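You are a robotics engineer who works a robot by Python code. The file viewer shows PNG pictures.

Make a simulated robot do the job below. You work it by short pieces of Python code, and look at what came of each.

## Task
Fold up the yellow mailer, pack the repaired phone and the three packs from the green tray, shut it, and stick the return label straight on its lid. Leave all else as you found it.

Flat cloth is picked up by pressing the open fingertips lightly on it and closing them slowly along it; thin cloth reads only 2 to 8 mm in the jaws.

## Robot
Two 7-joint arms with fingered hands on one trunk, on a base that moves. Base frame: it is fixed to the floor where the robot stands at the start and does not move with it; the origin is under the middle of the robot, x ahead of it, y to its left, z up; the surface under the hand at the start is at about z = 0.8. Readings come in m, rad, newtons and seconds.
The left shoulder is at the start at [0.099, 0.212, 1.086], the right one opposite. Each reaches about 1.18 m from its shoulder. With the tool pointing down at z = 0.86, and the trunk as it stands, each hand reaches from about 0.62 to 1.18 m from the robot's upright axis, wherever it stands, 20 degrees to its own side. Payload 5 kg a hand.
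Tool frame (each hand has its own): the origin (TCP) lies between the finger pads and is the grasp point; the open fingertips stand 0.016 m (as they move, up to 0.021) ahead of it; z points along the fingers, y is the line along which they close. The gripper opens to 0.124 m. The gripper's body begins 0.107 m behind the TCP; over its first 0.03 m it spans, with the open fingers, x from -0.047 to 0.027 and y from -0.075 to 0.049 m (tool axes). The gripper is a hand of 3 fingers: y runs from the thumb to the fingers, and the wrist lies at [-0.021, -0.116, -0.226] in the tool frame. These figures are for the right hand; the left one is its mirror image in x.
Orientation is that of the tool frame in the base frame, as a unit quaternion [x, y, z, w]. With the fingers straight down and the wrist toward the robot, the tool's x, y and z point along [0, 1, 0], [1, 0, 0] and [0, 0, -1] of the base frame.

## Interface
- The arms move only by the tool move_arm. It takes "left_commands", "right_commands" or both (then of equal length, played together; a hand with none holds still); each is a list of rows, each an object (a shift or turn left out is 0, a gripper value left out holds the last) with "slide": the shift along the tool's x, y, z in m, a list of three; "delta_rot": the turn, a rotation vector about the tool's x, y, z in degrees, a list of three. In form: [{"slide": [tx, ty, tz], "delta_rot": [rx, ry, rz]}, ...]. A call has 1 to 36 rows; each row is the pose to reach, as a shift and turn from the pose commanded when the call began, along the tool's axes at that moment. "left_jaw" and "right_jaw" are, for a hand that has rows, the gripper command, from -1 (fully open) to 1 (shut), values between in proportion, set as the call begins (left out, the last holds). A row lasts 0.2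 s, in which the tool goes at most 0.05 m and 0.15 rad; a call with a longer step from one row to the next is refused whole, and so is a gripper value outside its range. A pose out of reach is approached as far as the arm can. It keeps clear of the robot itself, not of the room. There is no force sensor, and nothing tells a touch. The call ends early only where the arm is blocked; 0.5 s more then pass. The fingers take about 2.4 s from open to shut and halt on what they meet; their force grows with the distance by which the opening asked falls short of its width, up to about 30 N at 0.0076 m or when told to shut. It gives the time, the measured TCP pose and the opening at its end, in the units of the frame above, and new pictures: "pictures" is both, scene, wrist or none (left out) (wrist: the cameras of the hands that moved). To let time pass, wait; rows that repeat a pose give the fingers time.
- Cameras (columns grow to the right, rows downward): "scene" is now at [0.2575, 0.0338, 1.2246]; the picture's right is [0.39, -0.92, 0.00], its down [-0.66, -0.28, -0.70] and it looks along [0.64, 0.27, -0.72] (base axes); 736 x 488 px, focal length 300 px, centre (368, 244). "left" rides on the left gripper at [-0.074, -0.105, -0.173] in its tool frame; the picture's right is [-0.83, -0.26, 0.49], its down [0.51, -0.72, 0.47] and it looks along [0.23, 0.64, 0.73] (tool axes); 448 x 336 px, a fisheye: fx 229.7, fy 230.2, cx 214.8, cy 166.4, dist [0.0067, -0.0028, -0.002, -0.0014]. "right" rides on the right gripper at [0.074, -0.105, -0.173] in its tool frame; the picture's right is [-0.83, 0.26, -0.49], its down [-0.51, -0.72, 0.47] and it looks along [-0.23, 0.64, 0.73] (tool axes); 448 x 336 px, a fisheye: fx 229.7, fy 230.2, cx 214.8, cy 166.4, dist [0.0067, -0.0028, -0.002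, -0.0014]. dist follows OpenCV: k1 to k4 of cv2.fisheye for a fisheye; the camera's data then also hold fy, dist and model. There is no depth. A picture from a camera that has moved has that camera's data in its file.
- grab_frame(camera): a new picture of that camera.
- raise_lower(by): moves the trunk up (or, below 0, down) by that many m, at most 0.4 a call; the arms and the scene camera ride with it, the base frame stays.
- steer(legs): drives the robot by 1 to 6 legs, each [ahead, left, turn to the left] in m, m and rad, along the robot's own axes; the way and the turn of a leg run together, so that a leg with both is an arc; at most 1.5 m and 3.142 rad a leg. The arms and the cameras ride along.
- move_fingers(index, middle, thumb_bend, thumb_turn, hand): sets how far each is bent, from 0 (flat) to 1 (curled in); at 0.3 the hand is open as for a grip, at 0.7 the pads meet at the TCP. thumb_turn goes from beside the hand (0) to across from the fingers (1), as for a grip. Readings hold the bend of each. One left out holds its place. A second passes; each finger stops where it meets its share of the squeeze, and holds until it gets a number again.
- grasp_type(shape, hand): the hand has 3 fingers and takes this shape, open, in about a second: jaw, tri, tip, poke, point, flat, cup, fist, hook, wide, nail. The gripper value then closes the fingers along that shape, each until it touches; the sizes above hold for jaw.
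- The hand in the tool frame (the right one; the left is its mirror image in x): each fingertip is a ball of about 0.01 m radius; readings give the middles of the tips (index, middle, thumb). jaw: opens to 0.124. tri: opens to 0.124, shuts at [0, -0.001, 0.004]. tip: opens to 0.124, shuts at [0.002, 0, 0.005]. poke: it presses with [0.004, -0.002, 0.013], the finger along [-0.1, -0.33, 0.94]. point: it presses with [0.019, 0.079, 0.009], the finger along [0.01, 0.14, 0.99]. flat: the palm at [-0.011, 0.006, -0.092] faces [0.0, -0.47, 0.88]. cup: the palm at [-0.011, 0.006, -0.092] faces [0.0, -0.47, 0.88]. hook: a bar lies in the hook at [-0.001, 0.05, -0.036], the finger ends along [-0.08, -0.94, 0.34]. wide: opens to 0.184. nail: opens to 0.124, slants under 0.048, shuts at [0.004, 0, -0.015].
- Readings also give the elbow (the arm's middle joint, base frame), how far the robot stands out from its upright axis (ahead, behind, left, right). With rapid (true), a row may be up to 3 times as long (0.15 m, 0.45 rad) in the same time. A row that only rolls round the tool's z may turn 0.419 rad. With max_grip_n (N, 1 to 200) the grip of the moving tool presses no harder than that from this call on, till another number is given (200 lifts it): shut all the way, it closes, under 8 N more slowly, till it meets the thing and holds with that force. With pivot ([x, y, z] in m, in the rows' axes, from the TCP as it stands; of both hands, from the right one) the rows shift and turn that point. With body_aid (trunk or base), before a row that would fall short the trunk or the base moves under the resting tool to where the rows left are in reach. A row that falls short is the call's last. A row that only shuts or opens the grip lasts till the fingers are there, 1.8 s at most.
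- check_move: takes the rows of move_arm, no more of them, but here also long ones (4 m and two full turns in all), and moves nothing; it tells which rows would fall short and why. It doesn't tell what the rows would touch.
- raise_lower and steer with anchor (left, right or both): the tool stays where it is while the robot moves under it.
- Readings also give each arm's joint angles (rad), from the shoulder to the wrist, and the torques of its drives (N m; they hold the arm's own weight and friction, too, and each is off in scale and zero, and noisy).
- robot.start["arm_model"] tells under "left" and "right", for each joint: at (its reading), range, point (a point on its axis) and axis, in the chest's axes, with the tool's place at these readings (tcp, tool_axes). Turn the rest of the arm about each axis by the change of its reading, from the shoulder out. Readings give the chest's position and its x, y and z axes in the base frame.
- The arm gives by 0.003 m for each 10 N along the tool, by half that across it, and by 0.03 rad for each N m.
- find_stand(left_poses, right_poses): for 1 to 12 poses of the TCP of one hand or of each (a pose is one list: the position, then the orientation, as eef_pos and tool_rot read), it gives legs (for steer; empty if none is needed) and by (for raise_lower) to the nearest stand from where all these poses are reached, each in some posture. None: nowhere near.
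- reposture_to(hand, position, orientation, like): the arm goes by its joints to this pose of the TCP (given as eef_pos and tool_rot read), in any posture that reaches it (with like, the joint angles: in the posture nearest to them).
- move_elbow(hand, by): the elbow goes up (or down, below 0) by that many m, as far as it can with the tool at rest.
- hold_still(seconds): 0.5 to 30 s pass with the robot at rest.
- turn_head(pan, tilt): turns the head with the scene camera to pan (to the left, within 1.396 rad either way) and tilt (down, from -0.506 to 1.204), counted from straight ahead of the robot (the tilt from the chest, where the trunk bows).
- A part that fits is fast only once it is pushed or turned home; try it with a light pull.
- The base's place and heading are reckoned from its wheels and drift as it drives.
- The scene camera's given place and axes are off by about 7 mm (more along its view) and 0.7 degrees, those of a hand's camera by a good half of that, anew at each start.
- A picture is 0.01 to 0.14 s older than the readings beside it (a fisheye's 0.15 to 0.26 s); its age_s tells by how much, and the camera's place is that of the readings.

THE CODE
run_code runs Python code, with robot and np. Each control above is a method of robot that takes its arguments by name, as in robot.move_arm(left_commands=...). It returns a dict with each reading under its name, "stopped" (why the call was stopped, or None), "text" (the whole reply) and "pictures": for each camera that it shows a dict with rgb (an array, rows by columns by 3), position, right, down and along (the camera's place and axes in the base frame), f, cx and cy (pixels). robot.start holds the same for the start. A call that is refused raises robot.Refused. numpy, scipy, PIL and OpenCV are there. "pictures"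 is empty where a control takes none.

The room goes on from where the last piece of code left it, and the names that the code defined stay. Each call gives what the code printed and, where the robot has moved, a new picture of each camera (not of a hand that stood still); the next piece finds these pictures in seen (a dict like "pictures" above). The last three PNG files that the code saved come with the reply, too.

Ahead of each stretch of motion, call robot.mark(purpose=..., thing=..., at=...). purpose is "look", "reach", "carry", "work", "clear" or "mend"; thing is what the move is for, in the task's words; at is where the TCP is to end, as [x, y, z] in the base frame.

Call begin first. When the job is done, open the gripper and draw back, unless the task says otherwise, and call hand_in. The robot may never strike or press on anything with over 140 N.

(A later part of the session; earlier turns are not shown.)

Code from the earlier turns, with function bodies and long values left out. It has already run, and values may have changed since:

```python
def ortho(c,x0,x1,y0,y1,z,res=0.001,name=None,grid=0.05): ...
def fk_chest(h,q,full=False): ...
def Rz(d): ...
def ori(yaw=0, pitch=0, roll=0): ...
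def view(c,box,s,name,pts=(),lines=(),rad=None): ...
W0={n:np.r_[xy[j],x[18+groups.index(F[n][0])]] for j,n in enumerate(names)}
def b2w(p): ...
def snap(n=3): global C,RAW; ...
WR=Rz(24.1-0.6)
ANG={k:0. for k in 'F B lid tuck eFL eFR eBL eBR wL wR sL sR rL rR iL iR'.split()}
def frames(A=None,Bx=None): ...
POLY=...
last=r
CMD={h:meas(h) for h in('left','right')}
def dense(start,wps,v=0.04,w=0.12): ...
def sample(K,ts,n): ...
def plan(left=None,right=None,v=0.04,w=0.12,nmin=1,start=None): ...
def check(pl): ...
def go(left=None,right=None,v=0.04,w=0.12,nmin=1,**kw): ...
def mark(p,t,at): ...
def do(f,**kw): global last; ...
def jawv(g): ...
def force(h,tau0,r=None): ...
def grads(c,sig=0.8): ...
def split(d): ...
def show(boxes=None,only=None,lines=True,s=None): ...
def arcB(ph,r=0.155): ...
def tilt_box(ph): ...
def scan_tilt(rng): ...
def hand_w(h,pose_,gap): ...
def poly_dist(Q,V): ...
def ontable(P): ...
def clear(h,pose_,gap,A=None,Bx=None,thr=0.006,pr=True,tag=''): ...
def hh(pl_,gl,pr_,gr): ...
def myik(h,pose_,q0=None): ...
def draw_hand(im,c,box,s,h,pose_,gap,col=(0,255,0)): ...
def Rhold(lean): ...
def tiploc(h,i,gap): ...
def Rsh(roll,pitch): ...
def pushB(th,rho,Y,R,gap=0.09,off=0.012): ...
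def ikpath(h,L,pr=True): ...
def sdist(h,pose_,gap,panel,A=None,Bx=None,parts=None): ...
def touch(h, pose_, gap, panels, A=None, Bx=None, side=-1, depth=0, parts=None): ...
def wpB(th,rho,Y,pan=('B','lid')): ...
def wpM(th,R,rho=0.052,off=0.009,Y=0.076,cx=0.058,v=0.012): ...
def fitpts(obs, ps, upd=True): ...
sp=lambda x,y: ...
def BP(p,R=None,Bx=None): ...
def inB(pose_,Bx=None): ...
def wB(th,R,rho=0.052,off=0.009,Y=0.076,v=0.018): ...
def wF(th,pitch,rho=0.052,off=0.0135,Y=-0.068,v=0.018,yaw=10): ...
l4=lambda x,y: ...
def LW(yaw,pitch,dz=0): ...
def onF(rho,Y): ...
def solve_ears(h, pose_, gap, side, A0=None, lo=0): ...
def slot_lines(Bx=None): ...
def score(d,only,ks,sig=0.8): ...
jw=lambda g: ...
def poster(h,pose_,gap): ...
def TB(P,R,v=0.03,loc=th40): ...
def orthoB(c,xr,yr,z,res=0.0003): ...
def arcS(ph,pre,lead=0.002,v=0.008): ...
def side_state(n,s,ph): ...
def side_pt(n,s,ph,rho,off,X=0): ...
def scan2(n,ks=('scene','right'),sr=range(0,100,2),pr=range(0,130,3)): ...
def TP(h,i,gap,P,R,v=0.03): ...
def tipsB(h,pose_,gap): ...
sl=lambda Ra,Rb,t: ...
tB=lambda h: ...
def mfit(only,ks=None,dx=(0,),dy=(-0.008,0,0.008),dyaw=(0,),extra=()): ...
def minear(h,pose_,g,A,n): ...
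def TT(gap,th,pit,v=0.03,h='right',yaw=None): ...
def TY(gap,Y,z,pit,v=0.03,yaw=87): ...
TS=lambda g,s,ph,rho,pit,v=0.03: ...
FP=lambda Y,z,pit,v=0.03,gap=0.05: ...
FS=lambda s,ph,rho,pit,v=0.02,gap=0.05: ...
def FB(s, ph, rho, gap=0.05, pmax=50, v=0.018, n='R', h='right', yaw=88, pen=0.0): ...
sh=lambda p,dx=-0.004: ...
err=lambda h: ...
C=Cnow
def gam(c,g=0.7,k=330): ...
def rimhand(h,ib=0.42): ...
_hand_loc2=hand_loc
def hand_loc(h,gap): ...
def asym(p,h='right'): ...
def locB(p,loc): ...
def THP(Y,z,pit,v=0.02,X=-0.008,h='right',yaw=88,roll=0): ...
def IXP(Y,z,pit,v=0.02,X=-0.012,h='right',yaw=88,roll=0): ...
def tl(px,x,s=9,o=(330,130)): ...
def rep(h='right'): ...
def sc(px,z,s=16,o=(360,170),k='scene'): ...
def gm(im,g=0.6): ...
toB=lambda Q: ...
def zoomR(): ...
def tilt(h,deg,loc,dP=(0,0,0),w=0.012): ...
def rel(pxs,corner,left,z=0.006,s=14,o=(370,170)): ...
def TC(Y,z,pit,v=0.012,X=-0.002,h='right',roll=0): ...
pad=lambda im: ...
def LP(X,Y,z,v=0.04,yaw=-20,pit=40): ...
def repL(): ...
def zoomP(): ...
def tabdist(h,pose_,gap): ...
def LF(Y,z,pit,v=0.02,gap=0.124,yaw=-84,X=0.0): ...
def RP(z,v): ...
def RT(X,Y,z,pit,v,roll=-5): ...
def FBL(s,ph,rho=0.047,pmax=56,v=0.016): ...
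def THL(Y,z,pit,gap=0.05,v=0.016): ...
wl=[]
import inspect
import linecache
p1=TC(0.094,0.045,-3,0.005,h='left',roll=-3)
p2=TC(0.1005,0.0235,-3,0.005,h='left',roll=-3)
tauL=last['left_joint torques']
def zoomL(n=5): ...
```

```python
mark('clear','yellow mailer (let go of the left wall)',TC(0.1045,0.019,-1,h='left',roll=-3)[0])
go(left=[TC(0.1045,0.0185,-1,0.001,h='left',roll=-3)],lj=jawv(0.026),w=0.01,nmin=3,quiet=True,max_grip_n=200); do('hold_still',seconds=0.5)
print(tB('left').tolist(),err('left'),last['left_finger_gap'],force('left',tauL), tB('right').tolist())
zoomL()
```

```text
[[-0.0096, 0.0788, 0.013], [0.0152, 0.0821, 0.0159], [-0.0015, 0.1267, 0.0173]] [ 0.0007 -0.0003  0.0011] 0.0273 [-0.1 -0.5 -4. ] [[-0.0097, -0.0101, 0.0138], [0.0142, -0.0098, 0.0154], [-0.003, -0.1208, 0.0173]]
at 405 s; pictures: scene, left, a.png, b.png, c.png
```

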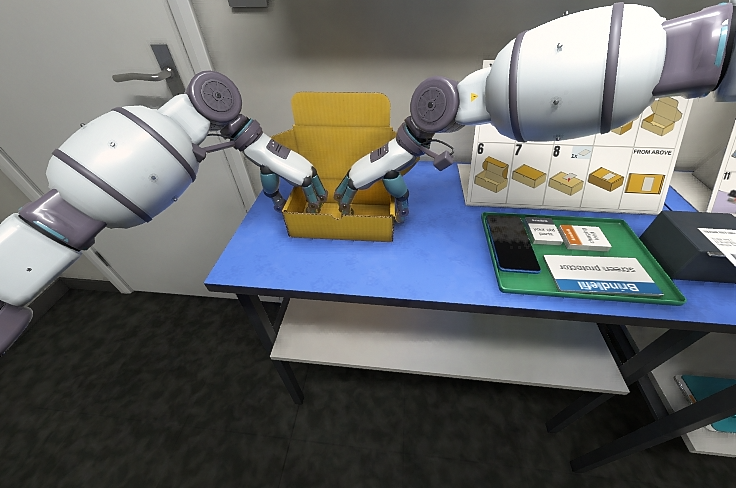

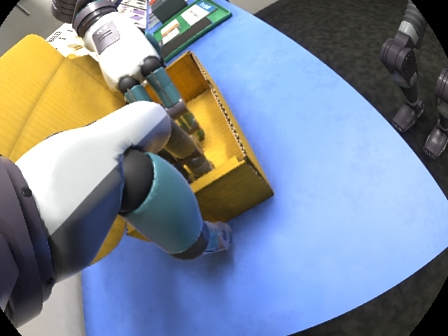

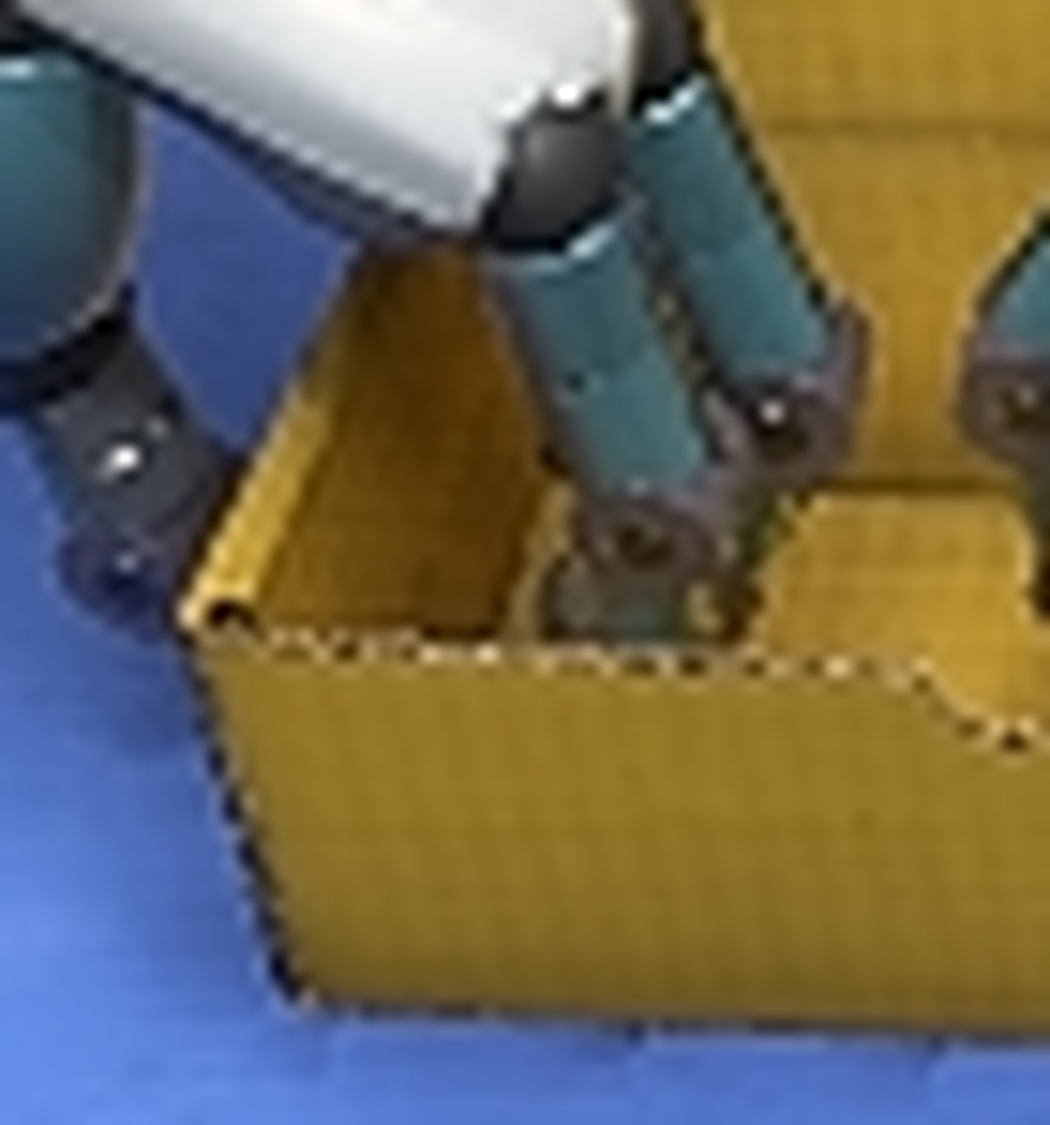

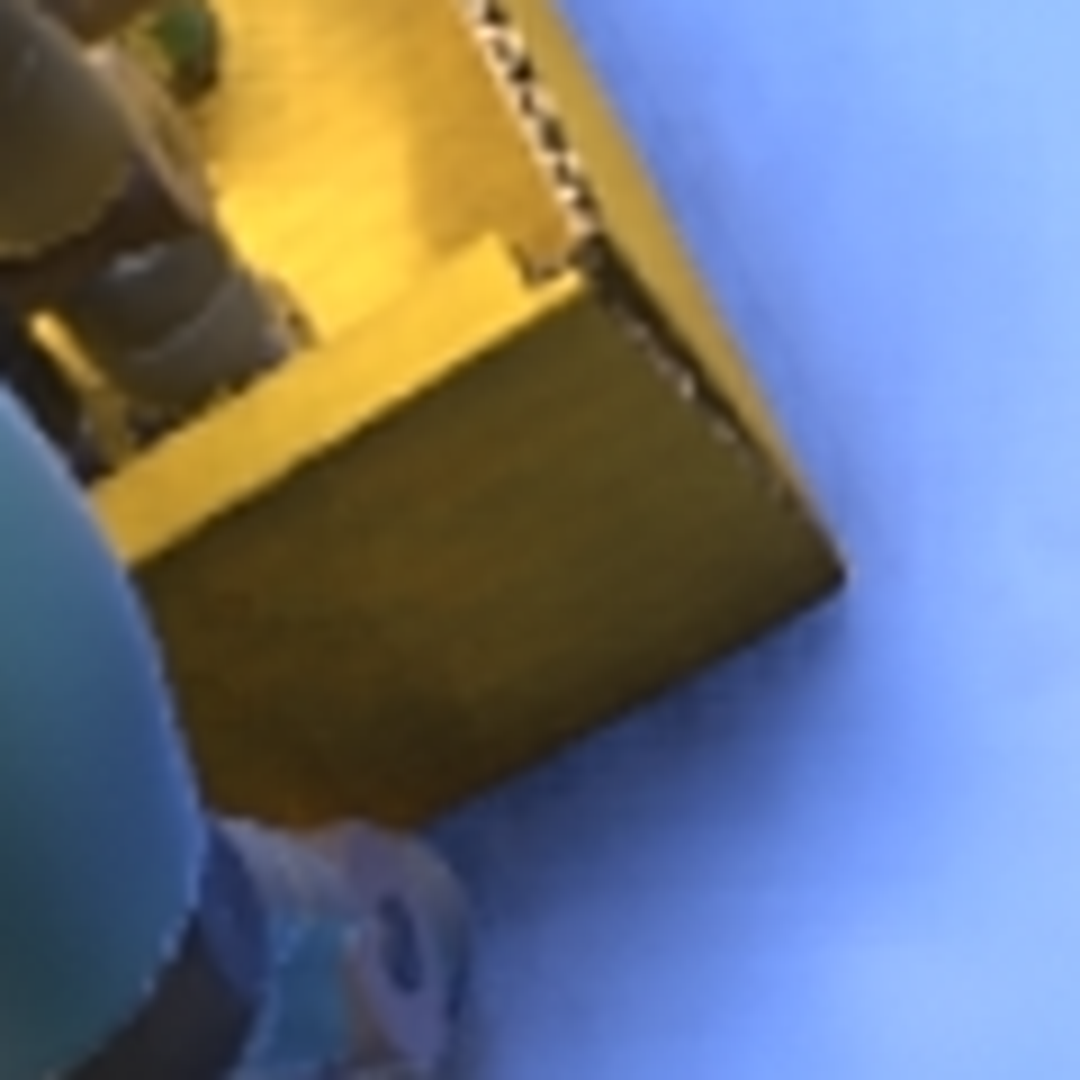

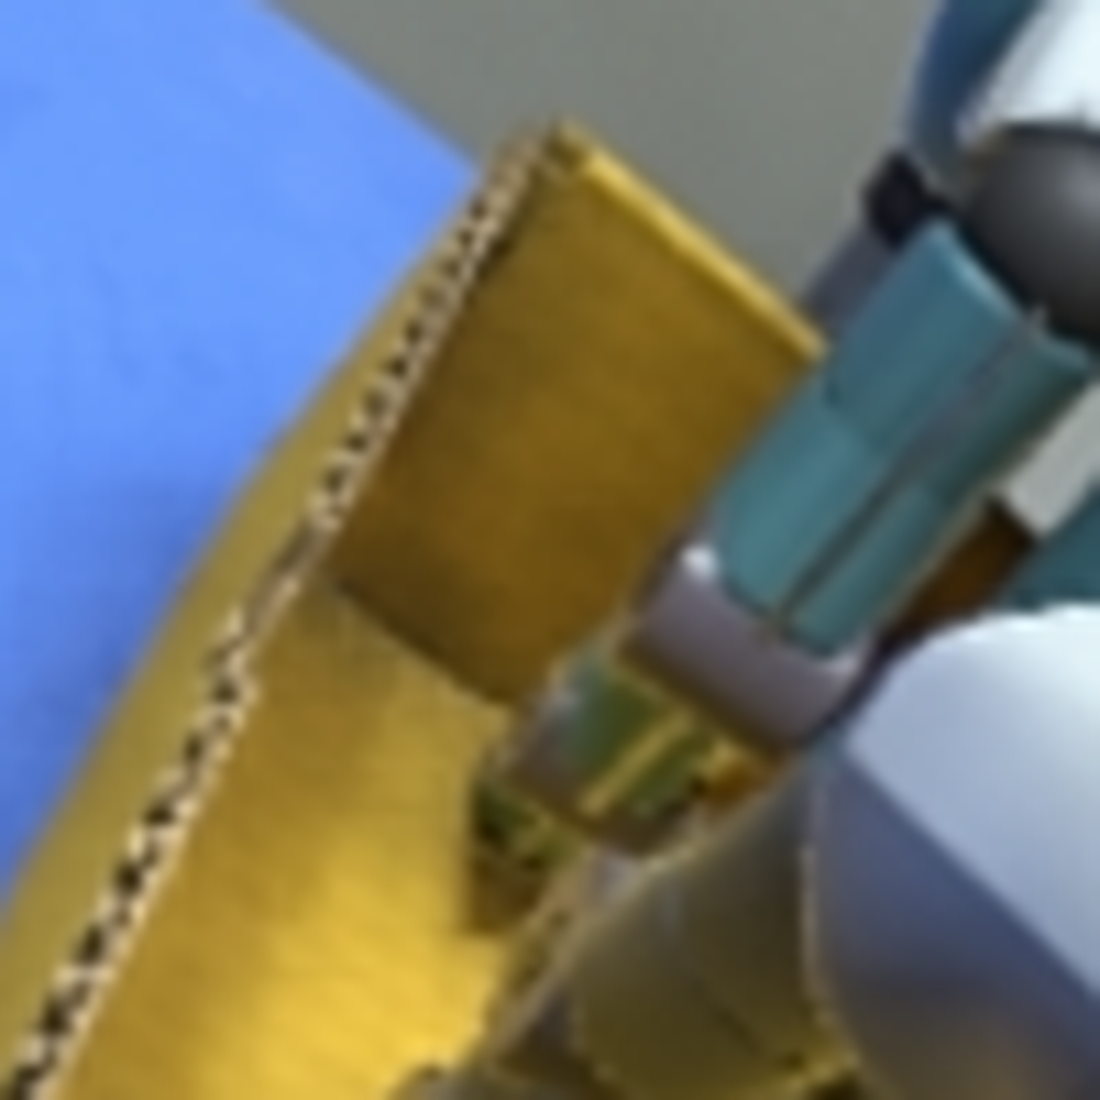

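```python
ANG.update(sL=90,rL=82,iL=98,eFL=90,eBL=90)
snap(10)
view(C['scene'],(470,195,700,320),8,'a.png')
print({k:b2w(v).round(4).tolist() for k,v in W0.items()})
```

```text
{'spBL': [-0.117, -0.3761, 0.011], 'spBR': [-0.1403, -0.5429, 0.011], 'spFR': [-0.2232, -0.5307, 0.011], 'spFL': [-0.199, -0.3648, 0.011], 'oBL': [-0.0444, -0.4466, 0.0178], 'oBR': [-0.0577, -0.5206, 0.0178], 'oFR': [-0.1148, -0.5095, 0.0178], 'oFL': [-0.1009, -0.4355, 0.0178], 'gBL': [-0.012, -0.3888, 0.0152], 'gBR': [-0.0196, -0.4408, 0.0152], 'gFR': [-0.0892, -0.4292, 0.0152], 'gFL': [-0.0805, -0.376, 0.0152], 'lBL': [-0.1377, -0.616, 0.0775], 'lBR': [-0.1487, -0.6757, 0.0775], 'lFR': [-0.237, -0.658, 0.0775], 'lFL': [-0.2264, -0.5987, 0.0775], 'm0': [0.0471, 0.2395, 0.0063], 'm1': [-0.0619, 0.2385, 0.0068], 'm2': [0.0569, -0.2521, 0.0016], 'm3': [-0.0525, -0.252, -0.0004], 'm4': [0.0284, 0.0965, 0.0037], 'm5': [-0.0355, 0.0965, 0.0037], 'm6': [0.0312, -0.1053, 0.0037], 'm7': [-0.034, -0.106, 0.0037], 'm9': [-0.1114, -0.166, 0.0025]}
at 405 s; pictures: a.png
```

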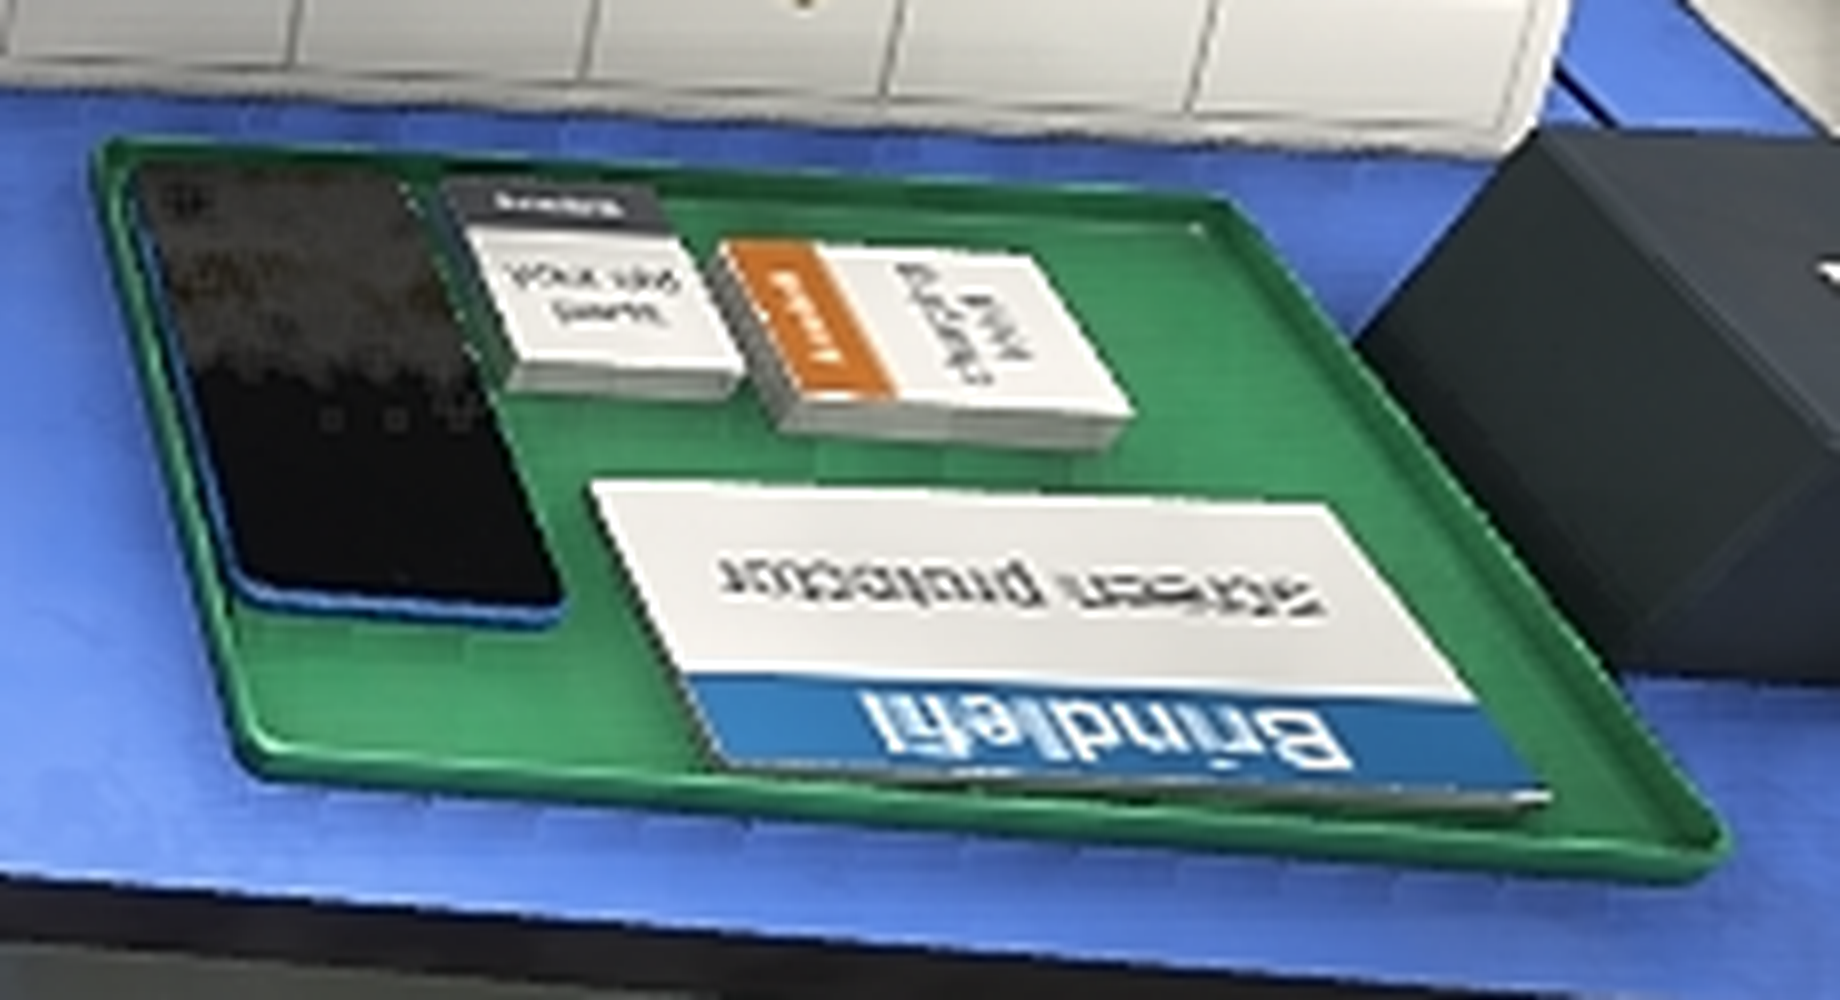

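```python
o=(470,195)
S=lambda px,z: sc(px,z,8,o)
meas_={'sp':([(590,481),(1327,505),(1553,795),(722,762)],0.010),
'orange':([(720,240),(1032,256),(1135,413),(797,399)],0.0178),
'grey':([(440,178),(652,186),(745,371),(520,360)],0.0152),
'phone':([(120,158),(397,167),(575,607),(232,588)],0.012),
'tray':([(82,135),(1228,195),(1745,852),(240,757)],0.014)}
for k,(px,z) in meas_.items():
    P=np.array([S(p,z) for p in px]); L=[np.linalg.norm(P[i]-P[(i+1)%4]) for i in range(4)]
    print(k,P[:,:2].tolist(),np.round(L,4),'c',P.mean(0).round(4),'yaw',np.degrees(np.arctan2(*(P[0]-P[3]+P[1]-P[2])[1::-1])).round(1),np.degrees(np.arctan2(*(P[0]-P[1]+P[3]-P[2])[1::-1])).round(1)-90)
ortho(C['scene'],-0.28,0.08,-0.62,-0.24,0.012,res=0.0004,name='a.png')
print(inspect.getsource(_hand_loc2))
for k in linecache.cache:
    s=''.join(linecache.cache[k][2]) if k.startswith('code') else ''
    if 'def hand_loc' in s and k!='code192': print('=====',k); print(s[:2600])
```

```text
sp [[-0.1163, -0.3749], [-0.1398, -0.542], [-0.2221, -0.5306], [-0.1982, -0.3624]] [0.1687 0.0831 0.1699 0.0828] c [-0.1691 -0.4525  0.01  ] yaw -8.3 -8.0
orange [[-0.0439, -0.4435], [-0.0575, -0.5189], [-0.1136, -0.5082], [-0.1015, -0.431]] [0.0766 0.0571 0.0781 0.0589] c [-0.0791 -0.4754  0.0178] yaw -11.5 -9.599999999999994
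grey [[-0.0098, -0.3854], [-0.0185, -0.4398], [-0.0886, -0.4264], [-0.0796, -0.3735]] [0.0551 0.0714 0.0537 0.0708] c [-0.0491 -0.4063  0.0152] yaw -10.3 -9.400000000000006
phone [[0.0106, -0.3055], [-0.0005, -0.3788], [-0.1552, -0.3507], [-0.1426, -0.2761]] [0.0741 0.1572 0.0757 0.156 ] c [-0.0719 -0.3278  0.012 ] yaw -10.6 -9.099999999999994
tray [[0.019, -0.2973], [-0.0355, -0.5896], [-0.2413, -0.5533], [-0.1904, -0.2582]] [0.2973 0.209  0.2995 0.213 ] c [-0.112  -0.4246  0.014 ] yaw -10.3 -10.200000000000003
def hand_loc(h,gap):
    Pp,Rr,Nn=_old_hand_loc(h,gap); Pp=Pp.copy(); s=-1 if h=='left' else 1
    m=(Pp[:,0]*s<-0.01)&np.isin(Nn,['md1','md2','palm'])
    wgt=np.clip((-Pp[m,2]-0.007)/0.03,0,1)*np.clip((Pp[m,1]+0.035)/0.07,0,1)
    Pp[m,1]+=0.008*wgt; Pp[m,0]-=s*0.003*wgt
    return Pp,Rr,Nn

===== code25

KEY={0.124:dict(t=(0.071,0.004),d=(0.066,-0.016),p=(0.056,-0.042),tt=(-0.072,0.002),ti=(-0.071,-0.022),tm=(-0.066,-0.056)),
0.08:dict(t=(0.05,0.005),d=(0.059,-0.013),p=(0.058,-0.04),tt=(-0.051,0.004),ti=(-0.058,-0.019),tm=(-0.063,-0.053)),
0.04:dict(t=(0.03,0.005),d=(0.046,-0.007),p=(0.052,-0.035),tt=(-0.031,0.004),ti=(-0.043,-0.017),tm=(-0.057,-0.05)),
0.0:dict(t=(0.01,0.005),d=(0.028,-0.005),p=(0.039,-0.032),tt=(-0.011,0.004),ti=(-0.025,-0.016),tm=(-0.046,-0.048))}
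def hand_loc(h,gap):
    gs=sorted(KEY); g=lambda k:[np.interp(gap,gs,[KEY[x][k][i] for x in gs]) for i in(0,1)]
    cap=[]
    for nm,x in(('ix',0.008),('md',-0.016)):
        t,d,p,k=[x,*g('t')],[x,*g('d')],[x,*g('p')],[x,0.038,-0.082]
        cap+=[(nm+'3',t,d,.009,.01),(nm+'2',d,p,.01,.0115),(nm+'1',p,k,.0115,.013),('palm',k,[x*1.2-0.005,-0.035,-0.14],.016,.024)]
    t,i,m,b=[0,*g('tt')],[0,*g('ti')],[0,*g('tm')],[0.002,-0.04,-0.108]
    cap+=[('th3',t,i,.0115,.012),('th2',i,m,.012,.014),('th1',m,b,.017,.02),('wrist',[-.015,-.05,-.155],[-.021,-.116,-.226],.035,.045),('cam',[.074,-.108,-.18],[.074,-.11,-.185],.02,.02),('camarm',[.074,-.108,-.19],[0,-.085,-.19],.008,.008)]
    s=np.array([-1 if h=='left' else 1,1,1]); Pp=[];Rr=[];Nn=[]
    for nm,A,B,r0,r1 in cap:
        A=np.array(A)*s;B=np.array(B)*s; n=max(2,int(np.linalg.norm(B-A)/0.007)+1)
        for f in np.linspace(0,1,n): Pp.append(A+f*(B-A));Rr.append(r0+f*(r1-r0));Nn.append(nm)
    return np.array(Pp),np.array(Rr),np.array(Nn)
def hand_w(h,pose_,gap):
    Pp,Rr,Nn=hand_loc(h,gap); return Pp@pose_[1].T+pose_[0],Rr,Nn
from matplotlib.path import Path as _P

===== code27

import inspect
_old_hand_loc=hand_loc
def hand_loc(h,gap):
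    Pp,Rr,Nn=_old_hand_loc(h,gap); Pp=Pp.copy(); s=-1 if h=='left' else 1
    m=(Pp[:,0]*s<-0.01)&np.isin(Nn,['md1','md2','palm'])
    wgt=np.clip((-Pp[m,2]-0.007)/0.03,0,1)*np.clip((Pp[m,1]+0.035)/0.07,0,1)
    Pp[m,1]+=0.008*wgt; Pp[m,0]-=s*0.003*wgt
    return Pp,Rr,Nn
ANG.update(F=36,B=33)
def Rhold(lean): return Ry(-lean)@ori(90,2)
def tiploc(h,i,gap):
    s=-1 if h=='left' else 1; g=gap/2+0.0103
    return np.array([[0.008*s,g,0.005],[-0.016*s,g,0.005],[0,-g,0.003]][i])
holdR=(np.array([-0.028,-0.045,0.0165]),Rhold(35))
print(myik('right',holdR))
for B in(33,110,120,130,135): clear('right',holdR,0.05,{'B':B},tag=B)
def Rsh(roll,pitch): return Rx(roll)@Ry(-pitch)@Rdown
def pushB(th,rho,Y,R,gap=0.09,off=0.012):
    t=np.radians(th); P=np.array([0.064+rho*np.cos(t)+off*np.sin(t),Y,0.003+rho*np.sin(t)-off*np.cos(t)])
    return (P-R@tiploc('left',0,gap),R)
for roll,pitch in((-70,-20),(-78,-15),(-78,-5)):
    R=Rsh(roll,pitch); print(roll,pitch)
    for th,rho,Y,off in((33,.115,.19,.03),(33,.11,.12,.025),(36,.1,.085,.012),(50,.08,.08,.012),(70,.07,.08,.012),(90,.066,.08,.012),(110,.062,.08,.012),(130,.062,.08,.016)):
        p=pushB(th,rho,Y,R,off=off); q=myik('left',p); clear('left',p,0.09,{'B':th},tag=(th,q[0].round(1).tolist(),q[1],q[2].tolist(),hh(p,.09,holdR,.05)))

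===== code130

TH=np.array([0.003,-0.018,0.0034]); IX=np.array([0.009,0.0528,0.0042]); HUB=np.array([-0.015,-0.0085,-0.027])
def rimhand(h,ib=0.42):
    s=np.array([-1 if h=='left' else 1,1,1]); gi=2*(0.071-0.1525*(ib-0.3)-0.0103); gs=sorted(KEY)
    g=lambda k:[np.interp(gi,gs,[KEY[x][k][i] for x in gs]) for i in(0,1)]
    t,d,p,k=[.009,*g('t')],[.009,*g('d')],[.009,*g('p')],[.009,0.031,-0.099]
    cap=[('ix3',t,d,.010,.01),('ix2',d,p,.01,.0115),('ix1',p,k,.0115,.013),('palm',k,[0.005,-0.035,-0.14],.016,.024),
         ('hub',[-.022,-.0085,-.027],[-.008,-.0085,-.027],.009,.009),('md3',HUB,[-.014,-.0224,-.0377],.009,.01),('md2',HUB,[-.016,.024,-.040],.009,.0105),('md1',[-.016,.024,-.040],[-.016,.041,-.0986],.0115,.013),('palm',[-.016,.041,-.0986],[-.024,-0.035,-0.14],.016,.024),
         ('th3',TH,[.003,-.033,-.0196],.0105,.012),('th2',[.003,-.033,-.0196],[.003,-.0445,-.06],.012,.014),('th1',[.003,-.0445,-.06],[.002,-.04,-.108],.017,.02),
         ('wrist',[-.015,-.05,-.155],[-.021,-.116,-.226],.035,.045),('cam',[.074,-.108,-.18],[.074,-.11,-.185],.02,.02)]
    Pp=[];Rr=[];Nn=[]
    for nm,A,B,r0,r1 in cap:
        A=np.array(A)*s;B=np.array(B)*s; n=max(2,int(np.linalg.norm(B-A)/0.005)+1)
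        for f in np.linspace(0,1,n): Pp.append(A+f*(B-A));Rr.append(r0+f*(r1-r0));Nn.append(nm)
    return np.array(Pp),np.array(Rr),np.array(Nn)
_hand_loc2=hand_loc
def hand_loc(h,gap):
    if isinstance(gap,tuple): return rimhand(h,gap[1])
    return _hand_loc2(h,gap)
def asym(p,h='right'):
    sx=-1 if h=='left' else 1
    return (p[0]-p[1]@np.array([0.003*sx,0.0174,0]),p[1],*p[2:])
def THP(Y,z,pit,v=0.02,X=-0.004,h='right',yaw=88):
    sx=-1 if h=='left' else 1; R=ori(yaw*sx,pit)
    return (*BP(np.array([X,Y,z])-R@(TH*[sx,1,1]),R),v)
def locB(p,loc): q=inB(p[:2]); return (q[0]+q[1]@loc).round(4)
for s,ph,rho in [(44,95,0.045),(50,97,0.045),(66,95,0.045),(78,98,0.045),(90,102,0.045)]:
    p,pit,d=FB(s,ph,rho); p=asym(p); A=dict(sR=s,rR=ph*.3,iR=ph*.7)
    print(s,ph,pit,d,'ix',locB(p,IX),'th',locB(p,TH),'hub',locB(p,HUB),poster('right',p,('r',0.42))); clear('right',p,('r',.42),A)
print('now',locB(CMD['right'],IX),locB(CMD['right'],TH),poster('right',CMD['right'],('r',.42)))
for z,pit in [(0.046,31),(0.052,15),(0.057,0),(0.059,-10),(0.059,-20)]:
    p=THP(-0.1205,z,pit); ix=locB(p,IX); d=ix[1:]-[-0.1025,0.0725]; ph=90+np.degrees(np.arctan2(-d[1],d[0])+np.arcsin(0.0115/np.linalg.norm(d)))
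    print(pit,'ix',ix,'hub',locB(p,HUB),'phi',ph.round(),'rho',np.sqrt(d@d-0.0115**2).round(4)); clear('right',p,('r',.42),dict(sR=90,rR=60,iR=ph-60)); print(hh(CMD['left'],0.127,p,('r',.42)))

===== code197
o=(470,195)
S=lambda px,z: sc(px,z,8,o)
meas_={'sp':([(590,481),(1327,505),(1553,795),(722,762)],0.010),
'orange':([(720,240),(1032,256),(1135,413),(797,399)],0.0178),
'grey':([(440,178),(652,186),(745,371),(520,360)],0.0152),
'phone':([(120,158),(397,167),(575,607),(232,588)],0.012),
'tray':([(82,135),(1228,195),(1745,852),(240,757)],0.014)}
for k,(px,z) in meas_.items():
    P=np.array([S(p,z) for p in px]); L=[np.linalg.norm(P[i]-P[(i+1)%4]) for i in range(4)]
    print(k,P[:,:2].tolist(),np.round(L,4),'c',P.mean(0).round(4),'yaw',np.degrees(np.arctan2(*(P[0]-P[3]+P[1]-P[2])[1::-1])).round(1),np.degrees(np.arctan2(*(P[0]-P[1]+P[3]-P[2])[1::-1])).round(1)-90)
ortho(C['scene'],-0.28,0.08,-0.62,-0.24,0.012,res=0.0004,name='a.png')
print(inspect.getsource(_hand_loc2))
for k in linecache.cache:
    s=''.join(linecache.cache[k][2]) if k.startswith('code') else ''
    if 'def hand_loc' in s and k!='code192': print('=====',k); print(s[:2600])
at 405 s; pictures: a.png
```

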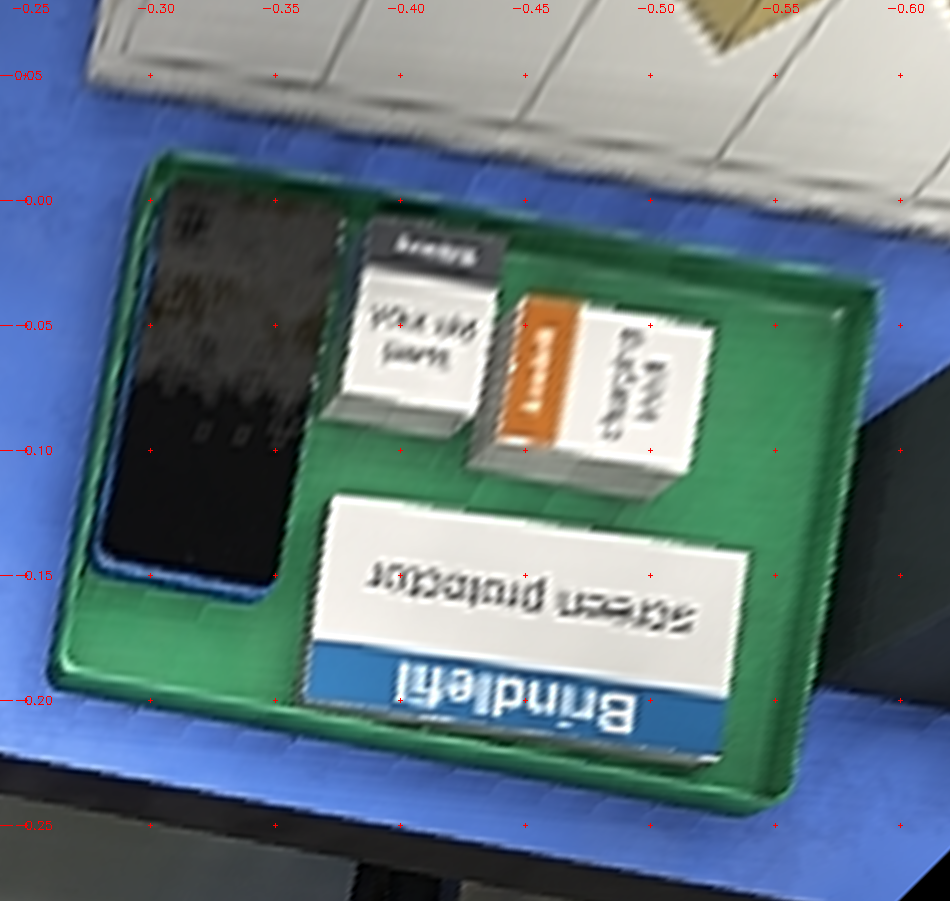

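```python
TY=-10.2; TC0=np.array([-0.112,-0.4246,0]); TQ=Rz(TY)
def TW(p): return TQ@np.array(p,float)+TC0
def WT(P): return (np.array(P,float)-TC0)@TQ
for k,(px,z) in meas_.items(): print(k,np.array([WT(S(p,z)) for p in px])[:,:2].round(4).tolist())
print('printer base',WT(S((1350,345),0)),WT(S((1625,675),0)),'top',WT(S((1535,128),0.075)),WT(S((1830,450),0.075)))
print([j['range'] for j in robot.start['arm_model']['right']['joints']] if 'joints' in robot.start['arm_model']['right'] else robot.start['arm_model']['right'])
up=BP([-0.0023,-0.066,0.105],ori(90,-3,-4))
def path(h,st,wps,v=0.04,w=0.12):
    d=dense(st,wps,v,w); n=int(np.ceil(d[1][-1])); return sample(*d,n)
q=np.array(last['right_joint angles']); cur=CMD['right']
def trace(h,cur,q,wps,gap=0.1):
    for p in wps:
        worst=0; pc=1
        for x in path(h,cur,[p]):
            q,e,el=myik(h,x,q); worst=max(worst,e); pc=min(pc,poster(h,x,gap)[1])
        print(np.round(p[0],3),q.round(2),worst,el,'poster',pc); cur=p[:2]
    return cur,q
sp=(TW([-0.065,-0.0376,0.005]),ori(81.8,0)); ph=(TW([0.0,0.102,0.008]),ori(-10,0)); og=(TW([0.041,-0.044,0.018]),ori(-10,0)); gy=(TW([0.059,0.029,0.018]),ori(80,0))
hv=lambda p,z:(np.r_[p[0][:2],z],p[1])
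inb=BP([0,0,0.02],ori(90,0,-4))
trace('right',cur,q,[up,hv(sp,0.1),sp,hv(sp,0.11),hv(inb,0.11),BP([0,0,0.03],ori(90,-20,-4)),BP([0,0,0.03],ori(90,20,-4)),hv(inb,0.11),hv(ph,0.1),ph,hv(inb,0.11),hv(og,0.1),og,hv(gy,0.1),gy])
```

```text
sp [[-0.013, 0.0482], [-0.0066, -0.1205], [-0.0896, -0.1238], [-0.0959, 0.046]]
orange [[0.0704, -0.0065], [0.0703, -0.0832], [0.0132, -0.0826], [0.0115, -0.0044]]
grey [[0.0936, 0.0567], [0.0947, 0.0016], [0.0233, 0.0024], [0.0228, 0.056]]
phone [[0.0996, 0.1389], [0.1016, 0.0648], [-0.0556, 0.0651], [-0.0564, 0.1407]]
tray [[0.1064, 0.1485], [0.1045, -0.1488], [-0.1045, -0.1496], [-0.1066, 0.1499]]
printer base [ 0.0626 -0.1662  0.    ] [-0.0453 -0.1699  0.    ] top [ 0.057  -0.1604  0.075 ] [-0.0481 -0.1583  0.075 ]
{'at': [2.08183, 0.57805, -0.89972, 2.10277, 1.0842, -2.00992, 1.1966], 'range': [[-1.15192, 2.96706], [-0.40143, 2.56563], [-2.56563, 2.56563], [0.03491, 2.51327], [-2.86234, 2.86234], [-2.00713, 2.00713], [-3.00197, 3.00197]], 'point': [[0.02, -0.128, 0.0], [0.02, -0.2117, 0.0], [0.1248, -0.2901, 0.0588], [0.372, -0.4496, 0.223], [0.3519, -0.3355, 0.3115], [0.2585, -0.0825, 0.4436], [0.3111, -0.0825, 0.4277]], 'axis': [[0.0, -1.0, 0.0], [0.4891, 0.0, -0.8722], [0.7305, -0.5464, 0.4097], [-0.6794, -0.5208, 0.5169], [-0.311, 0.8424, 0.44], [0.2697, -0.3656, 0.8908], [0.9571, 0.0, -0.2898]], 'slides': [False, False, False, False, False, False, False], 'tcp': [0.485, -0.0612, 0.3299], 'tool_axes': [[0.0001, 1.0, 0.0001], [0.8074, -0.0001, 0.59], [0.59, 0.0, -0.8074]]}
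[ 0.02  -0.063  0.105] [ 2.63  0.67 -2.07  1.69 -0.94  0.78  2.45] 0 [-0.28 -0.49  0.44] poster 0.161
[-0.183 -0.45   0.1  ] [ 2.84  1.55 -2.14  1.92 -0.97  1.32  2.04] 0 [-0.6 -0.7  0.3] poster 0.143
[-0.183 -0.45   0.005] [ 2.73  1.54 -2.24  1.91 -1.    1.16  1.93] 0 [-0.6  -0.7   0.29] poster 0.162
[-0.183 -0.45   0.11 ] [ 2.85  1.55 -2.13  1.92 -0.96  1.33  2.05] 0 [-0.6 -0.7  0.3] poster 0.179
[0.033 0.002 0.11 ] [ 2.61  0.56 -2.06  1.64 -0.89  0.72  2.47] 0.0001 [-0.25 -0.44  0.44] poster 0.156
[0.033 0.002 0.03 ] [ 2.63  0.34 -2.23  1.54 -1.    0.83  2.61] 0.0001 [-0.22 -0.35  0.46] poster 0.223
[0.033 0.002 0.03 ] [ 2.27  0.74 -1.85  1.68 -0.8   0.5   2.16] 0.0002 [-0.27 -0.51  0.3 ] poster 0.125
[0.033 0.002 0.11 ] [ 2.61  0.56 -2.06  1.64 -0.9   0.72  2.48] 0.0002 [-0.25 -0.44  0.44] poster 0.157
[-0.094 -0.324  0.1  ] [ 2.94  1.27 -2.54  1.8  -0.92  0.58  2.97] 0.2292 [-0.51 -0.67  0.37] poster 0.102
[-0.094 -0.324  0.008] [ 2.94  1.46 -2.54  1.9  -1.11  0.57  2.97] 0.2252 [-0.57 -0.69  0.31] poster 0.068
[0.033 0.002 0.11 ] [ 2.65  0.55 -2.11  1.64 -0.84  0.69  2.44] 0.2057 [-0.26 -0.44  0.45] poster 0.066
[-0.079 -0.475  0.1  ] [ 2.94  1.53 -2.34  1.72 -1.22  0.84  2.97] 0.1773 [-0.59 -0.7   0.3 ] poster 0.073
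[-0.079 -0.475  0.018] [ 2.94  1.5  -2.54  1.72 -1.18  0.65  2.97] 0.1736 [-0.58 -0.7   0.3 ] poster 0.036
[-0.049 -0.407  0.1  ] [ 2.78  1.21 -2.23  1.66 -0.79  1.14  1.96] 0.1416 [-0.47 -0.66  0.38] poster 0.037
[-0.049 -0.407  0.018] [ 2.66  1.2  -2.26  1.65 -0.79  1.02  1.87] 0 [-0.46 -0.65  0.36] poster 0.06
at 405 s; pictures: none, as the robot has not moved
```

```python
check(plan(right=[up,hv(ph,0.1),ph],v=0.045,w=0.14))
q0=np.array([1.7,0.63,-0.82,1.46,1.91,-1.4,-1.05])
q,e,el=myik('right',hv(sp,0.12),q0); print(q.round(2),e,el)
trace('right',hv(sp,0.12),q,[sp,hv(sp,0.11),hv(inb,0.11),BP([0,0,0.03],ori(90,-20,-4)),BP([0,0,0.03],ori(90,20,-4)),hv(inb,0.11),hv(ph,0.1),ph,hv(inb,0.11),hv(og,0.1),og,hv(gy,0.1),gy]);
```

```text
right hand would fall short: row 8, 9, 10, 11, 12, 13, 14, 15, 16 (row 8: joint 6, 7 at its end (1 is at the shoulder); short by 0.006 m and 0.035 rad; another posture of the arm reaches the last pose; with body_aid the robot looks for a place from which the rows are in reach)
right fingertips at the last pose, as now bent (base frame): [[0.743, 0.218, 0.803], [0.749, 0.194, 0.803], [0.637, 0.185, 0.805]]
[ 1.41  1.54 -0.64  1.91  2.15 -1.39 -1.06] 0.0001 [-0.6  -0.7   0.28]
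[-0.183 -0.45   0.005] [ 1.28  1.54 -0.76  1.91  2.11 -1.19 -1.19] 0 [-0.6  -0.7   0.27] poster 0.162
[-0.183 -0.45   0.11 ] [ 1.4   1.54 -0.65  1.92  2.15 -1.37 -1.07] 0.0001 [-0.6  -0.7   0.28] poster 0.179
[0.033 0.002 0.11 ] [ 1.84  0.51 -0.93  1.64  1.47 -1.41 -0.44] 0.0001 [-0.24 -0.42  0.15] poster 0.156
[0.033 0.002 0.03 ] [ 1.89  0.42 -1.13  1.54  1.33 -1.56 -0.41] 0 [-0.21 -0.38  0.17] poster 0.223
[0.033 0.002 0.03 ] [ 1.56  0.59 -0.82  1.68  1.57 -1.07 -0.66] 0.0001 [-0.3  -0.46  0.06] poster 0.125
[0.033 0.002 0.11 ] [ 1.85  0.52 -0.95  1.64  1.48 -1.39 -0.44] 0.0001 [-0.24 -0.43  0.16] poster 0.157
[-0.094 -0.324  0.1  ] [ 1.61  1.23 -0.8   2.27  0.97 -1.56  1.08] 0 [-0.48 -0.66  0.2 ] poster 0.102
[-0.094 -0.324  0.008] [ 1.47  1.24 -0.88  2.27  0.81 -1.42  1.14] 0 [-0.49 -0.66  0.18] poster 0.068
[0.033 0.002 0.11 ] [ 1.87  0.53 -0.99  1.64  1.5  -1.37 -0.44] 0.0001 [-0.24 -0.43  0.17] poster 0.066
[-0.079 -0.475  0.1  ] [ 1.58  1.49 -0.83  2.1   1.13 -1.24  0.83] 0 [-0.58 -0.69  0.27] poster 0.073
[-0.079 -0.475  0.018] [ 1.47  1.5  -0.92  2.1   1.   -1.09  0.9 ] 0 [-0.58 -0.69  0.26] poster 0.036
[-0.049 -0.407  0.1  ] [ 1.68  1.19 -0.81  1.66  1.94 -1.48 -0.96] 0.0001 [-0.46 -0.65  0.21] poster 0.037
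[-0.049 -0.407  0.018] [ 1.57  1.19 -0.85  1.65  1.91 -1.37 -1.04] 0 [-0.47 -0.65  0.19] poster 0.06
at 405 s; pictures: scene
```

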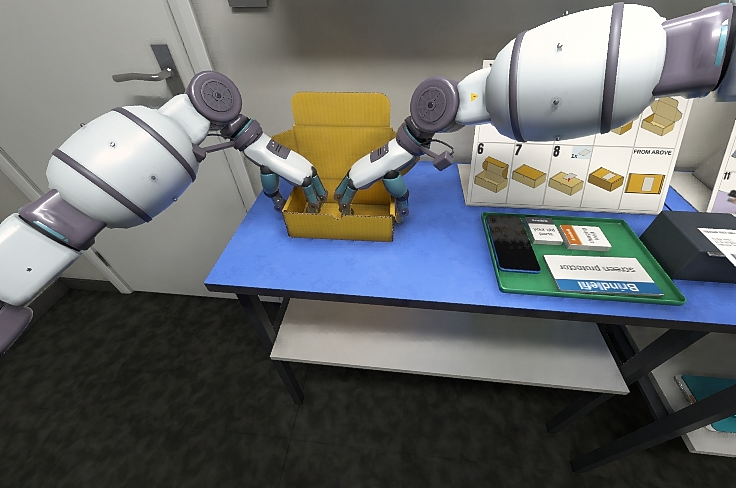

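```python
def fkW(h,q):
    cp=np.array(last['chest position']); cR=np.array(last['chest axes']).T
    p,R,pts,axs=fk_chest(h,q,True)
    return (b2w(cR@p+cp),WR.T@cR@R),np.array([b2w(cR@x+cp) for x in pts])
def boxdist(h,pose_,gap):
    Pp,Rr,Nn=hand_w(h,pose_,gap); T=frames(); best=(1,'')
    for k,V in POLY.items():
        q=(Pp-T[k][:3,3])@T[k][:3,:3]; d=np.hypot(poly_dist(q[:,:2],V),q[:,2]+0.0015)-Rr-0.0015
        if d.min()<best[0]: best=(round(float(d.min()),3),k+'-'+str(Nn[d.argmin()]))
    return best
def simrep(A,B,qB0):
    qa=np.array(last['right_joint angles'])
    for x in path('right',CMD['right'],[up,A]): qa,e,el=myik('right',x,qa)
    qb,e,el=myik('right',B,qB0); print(qa.round(2),qb.round(2),e)
    for f in np.linspace(0,1,9):
        p,pts=fkW('right',qa+f*(qb-qa)); Pp,Rr,Nn=hand_w('right',p,0.124)
        t=np.clip((p[0]-A[0])@(B[0]-A[0])/np.sum((B[0]-A[0])**2),0,1)
        print(round(f,2),p[0].round(3),'dev',np.linalg.norm(p[0]-A[0]-t*(B[0]-A[0])).round(3),'minz',(Pp[:,2]-Rr).min().round(3),poster('right',p,0.124),boxdist('right',p,0.124),'elb',pts[3].round(2))
qn=np.array([1.5,1.4,-0.75,1.9,2.0,-1.3,-1.0])
simrep((np.array([-0.09,-0.22,0.14]),ori(80,15)),(TW([-0.075,-0.0376,0.14]),ori(81.8,0)),qn)
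simrep((np.array([-0.14,-0.30,0.16]),ori(70,25)),(TW([-0.075,-0.0376,0.14]),ori(81.8,10)),qn)
```

```text
[ 2.6   1.21 -1.97  1.94 -0.73  0.86  2.16] [ 1.51  1.56 -0.7   1.93  2.18 -1.4  -1.04] 0.0001
0.0 [-0.09 -0.22  0.14] dev 0.0 minz 0.108 ('th3', 0.188) (0.093, 'rR-md3') elb [-0.45 -0.65  0.35]
0.12 [-0.037 -0.187  0.215] dev 0.097 minz 0.158 ('th3', 0.173) (0.096, 'tuck-md3') elb [-0.47 -0.66  0.33]
0.25 [ 0.028 -0.219  0.275] dev 0.179 minz 0.206 ('th3', 0.141) (0.112, 'tuck-ix3') elb [-0.48 -0.67  0.31]
0.38 [ 0.08  -0.297  0.289] dev 0.239 minz 0.218 ('th3', 0.099) (0.17, 'wR-th3') elb [-0.5  -0.68  0.29]
0.5 [ 0.096 -0.383  0.253] dev 0.262 minz 0.189 ('md3', 0.063) (0.224, 'wR-ix3') elb [-0.52 -0.68  0.28]
0.62 [ 0.064 -0.445  0.192] dev 0.238 minz 0.144 ('md3', 0.031) (0.242, 'wR-ix3') elb [-0.54 -0.69  0.27]
0.75 [-0.007 -0.47   0.139] dev 0.178 minz 0.113 ('md3', 0.047) (0.251, 'wR-ix3') elb [-0.57 -0.69  0.27]
0.88 [-0.098 -0.466  0.12 ] dev 0.095 minz 0.104 ('md3', 0.12) (0.268, 'wR-ix3') elb [-0.59 -0.7   0.28]
1.0 [-0.193 -0.448  0.14 ] dev 0.0 minz 0.127 ('md3', 0.239) (0.305, 'sR-md3') elb [-0.6  -0.7   0.29]
[ 2.66  1.51 -1.98  2.05 -0.68  0.83  2.13] [ 1.44  1.62 -0.72  1.89  2.38 -1.31 -1.2 ] 0.0001
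0.0 [-0.14 -0.3   0.16] dev 0.0 minz 0.116 ('md3', 0.231) (0.185, 'sR-md3') elb [-0.58 -0.7   0.3 ]
0.12 [-0.08  -0.292  0.234] dev 0.096 minz 0.171 ('th3', 0.206) (0.182, 'wR-md3') elb [-0.59 -0.7   0.3 ]
0.25 [-0.015 -0.337  0.284] dev 0.179 minz 0.212 ('th3', 0.168) (0.22, 'wR-ix3') elb [-0.59 -0.7   0.29]
0.38 [ 0.032 -0.411  0.286] dev 0.238 minz 0.215 ('th3', 0.126) (0.266, 'wR-ix3') elb [-0.6  -0.7   0.29]
0.5 [ 0.044 -0.481  0.243] dev 0.253 minz 0.18 ('md3', 0.082) (0.3, 'wR-ix3') elb [-0.61 -0.7   0.29]
0.62 [ 0.016 -0.519  0.18 ] dev 0.223 minz 0.134 ('md3', 0.05) (0.312, 'wR-ix3') elb [-0.61 -0.7   0.29]
0.75 [-0.044 -0.518  0.13 ] dev 0.164 minz 0.103 ('md3', 0.065) (0.304, 'wR-ix3') elb [-0.62 -0.7   0.29]
0.88 [-0.119 -0.488  0.114] dev 0.088 minz 0.097 ('md3', 0.134) (0.297, 'wR-ix3') elb [-0.62 -0.7   0.3 ]
1.0 [-0.192 -0.448  0.14 ] dev 0.0 minz 0.114 ('th3', 0.24) (0.308, 'sR-md3') elb [-0.62 -0.7   0.31]
at 405 s; pictures: none, as the robot has not moved
```

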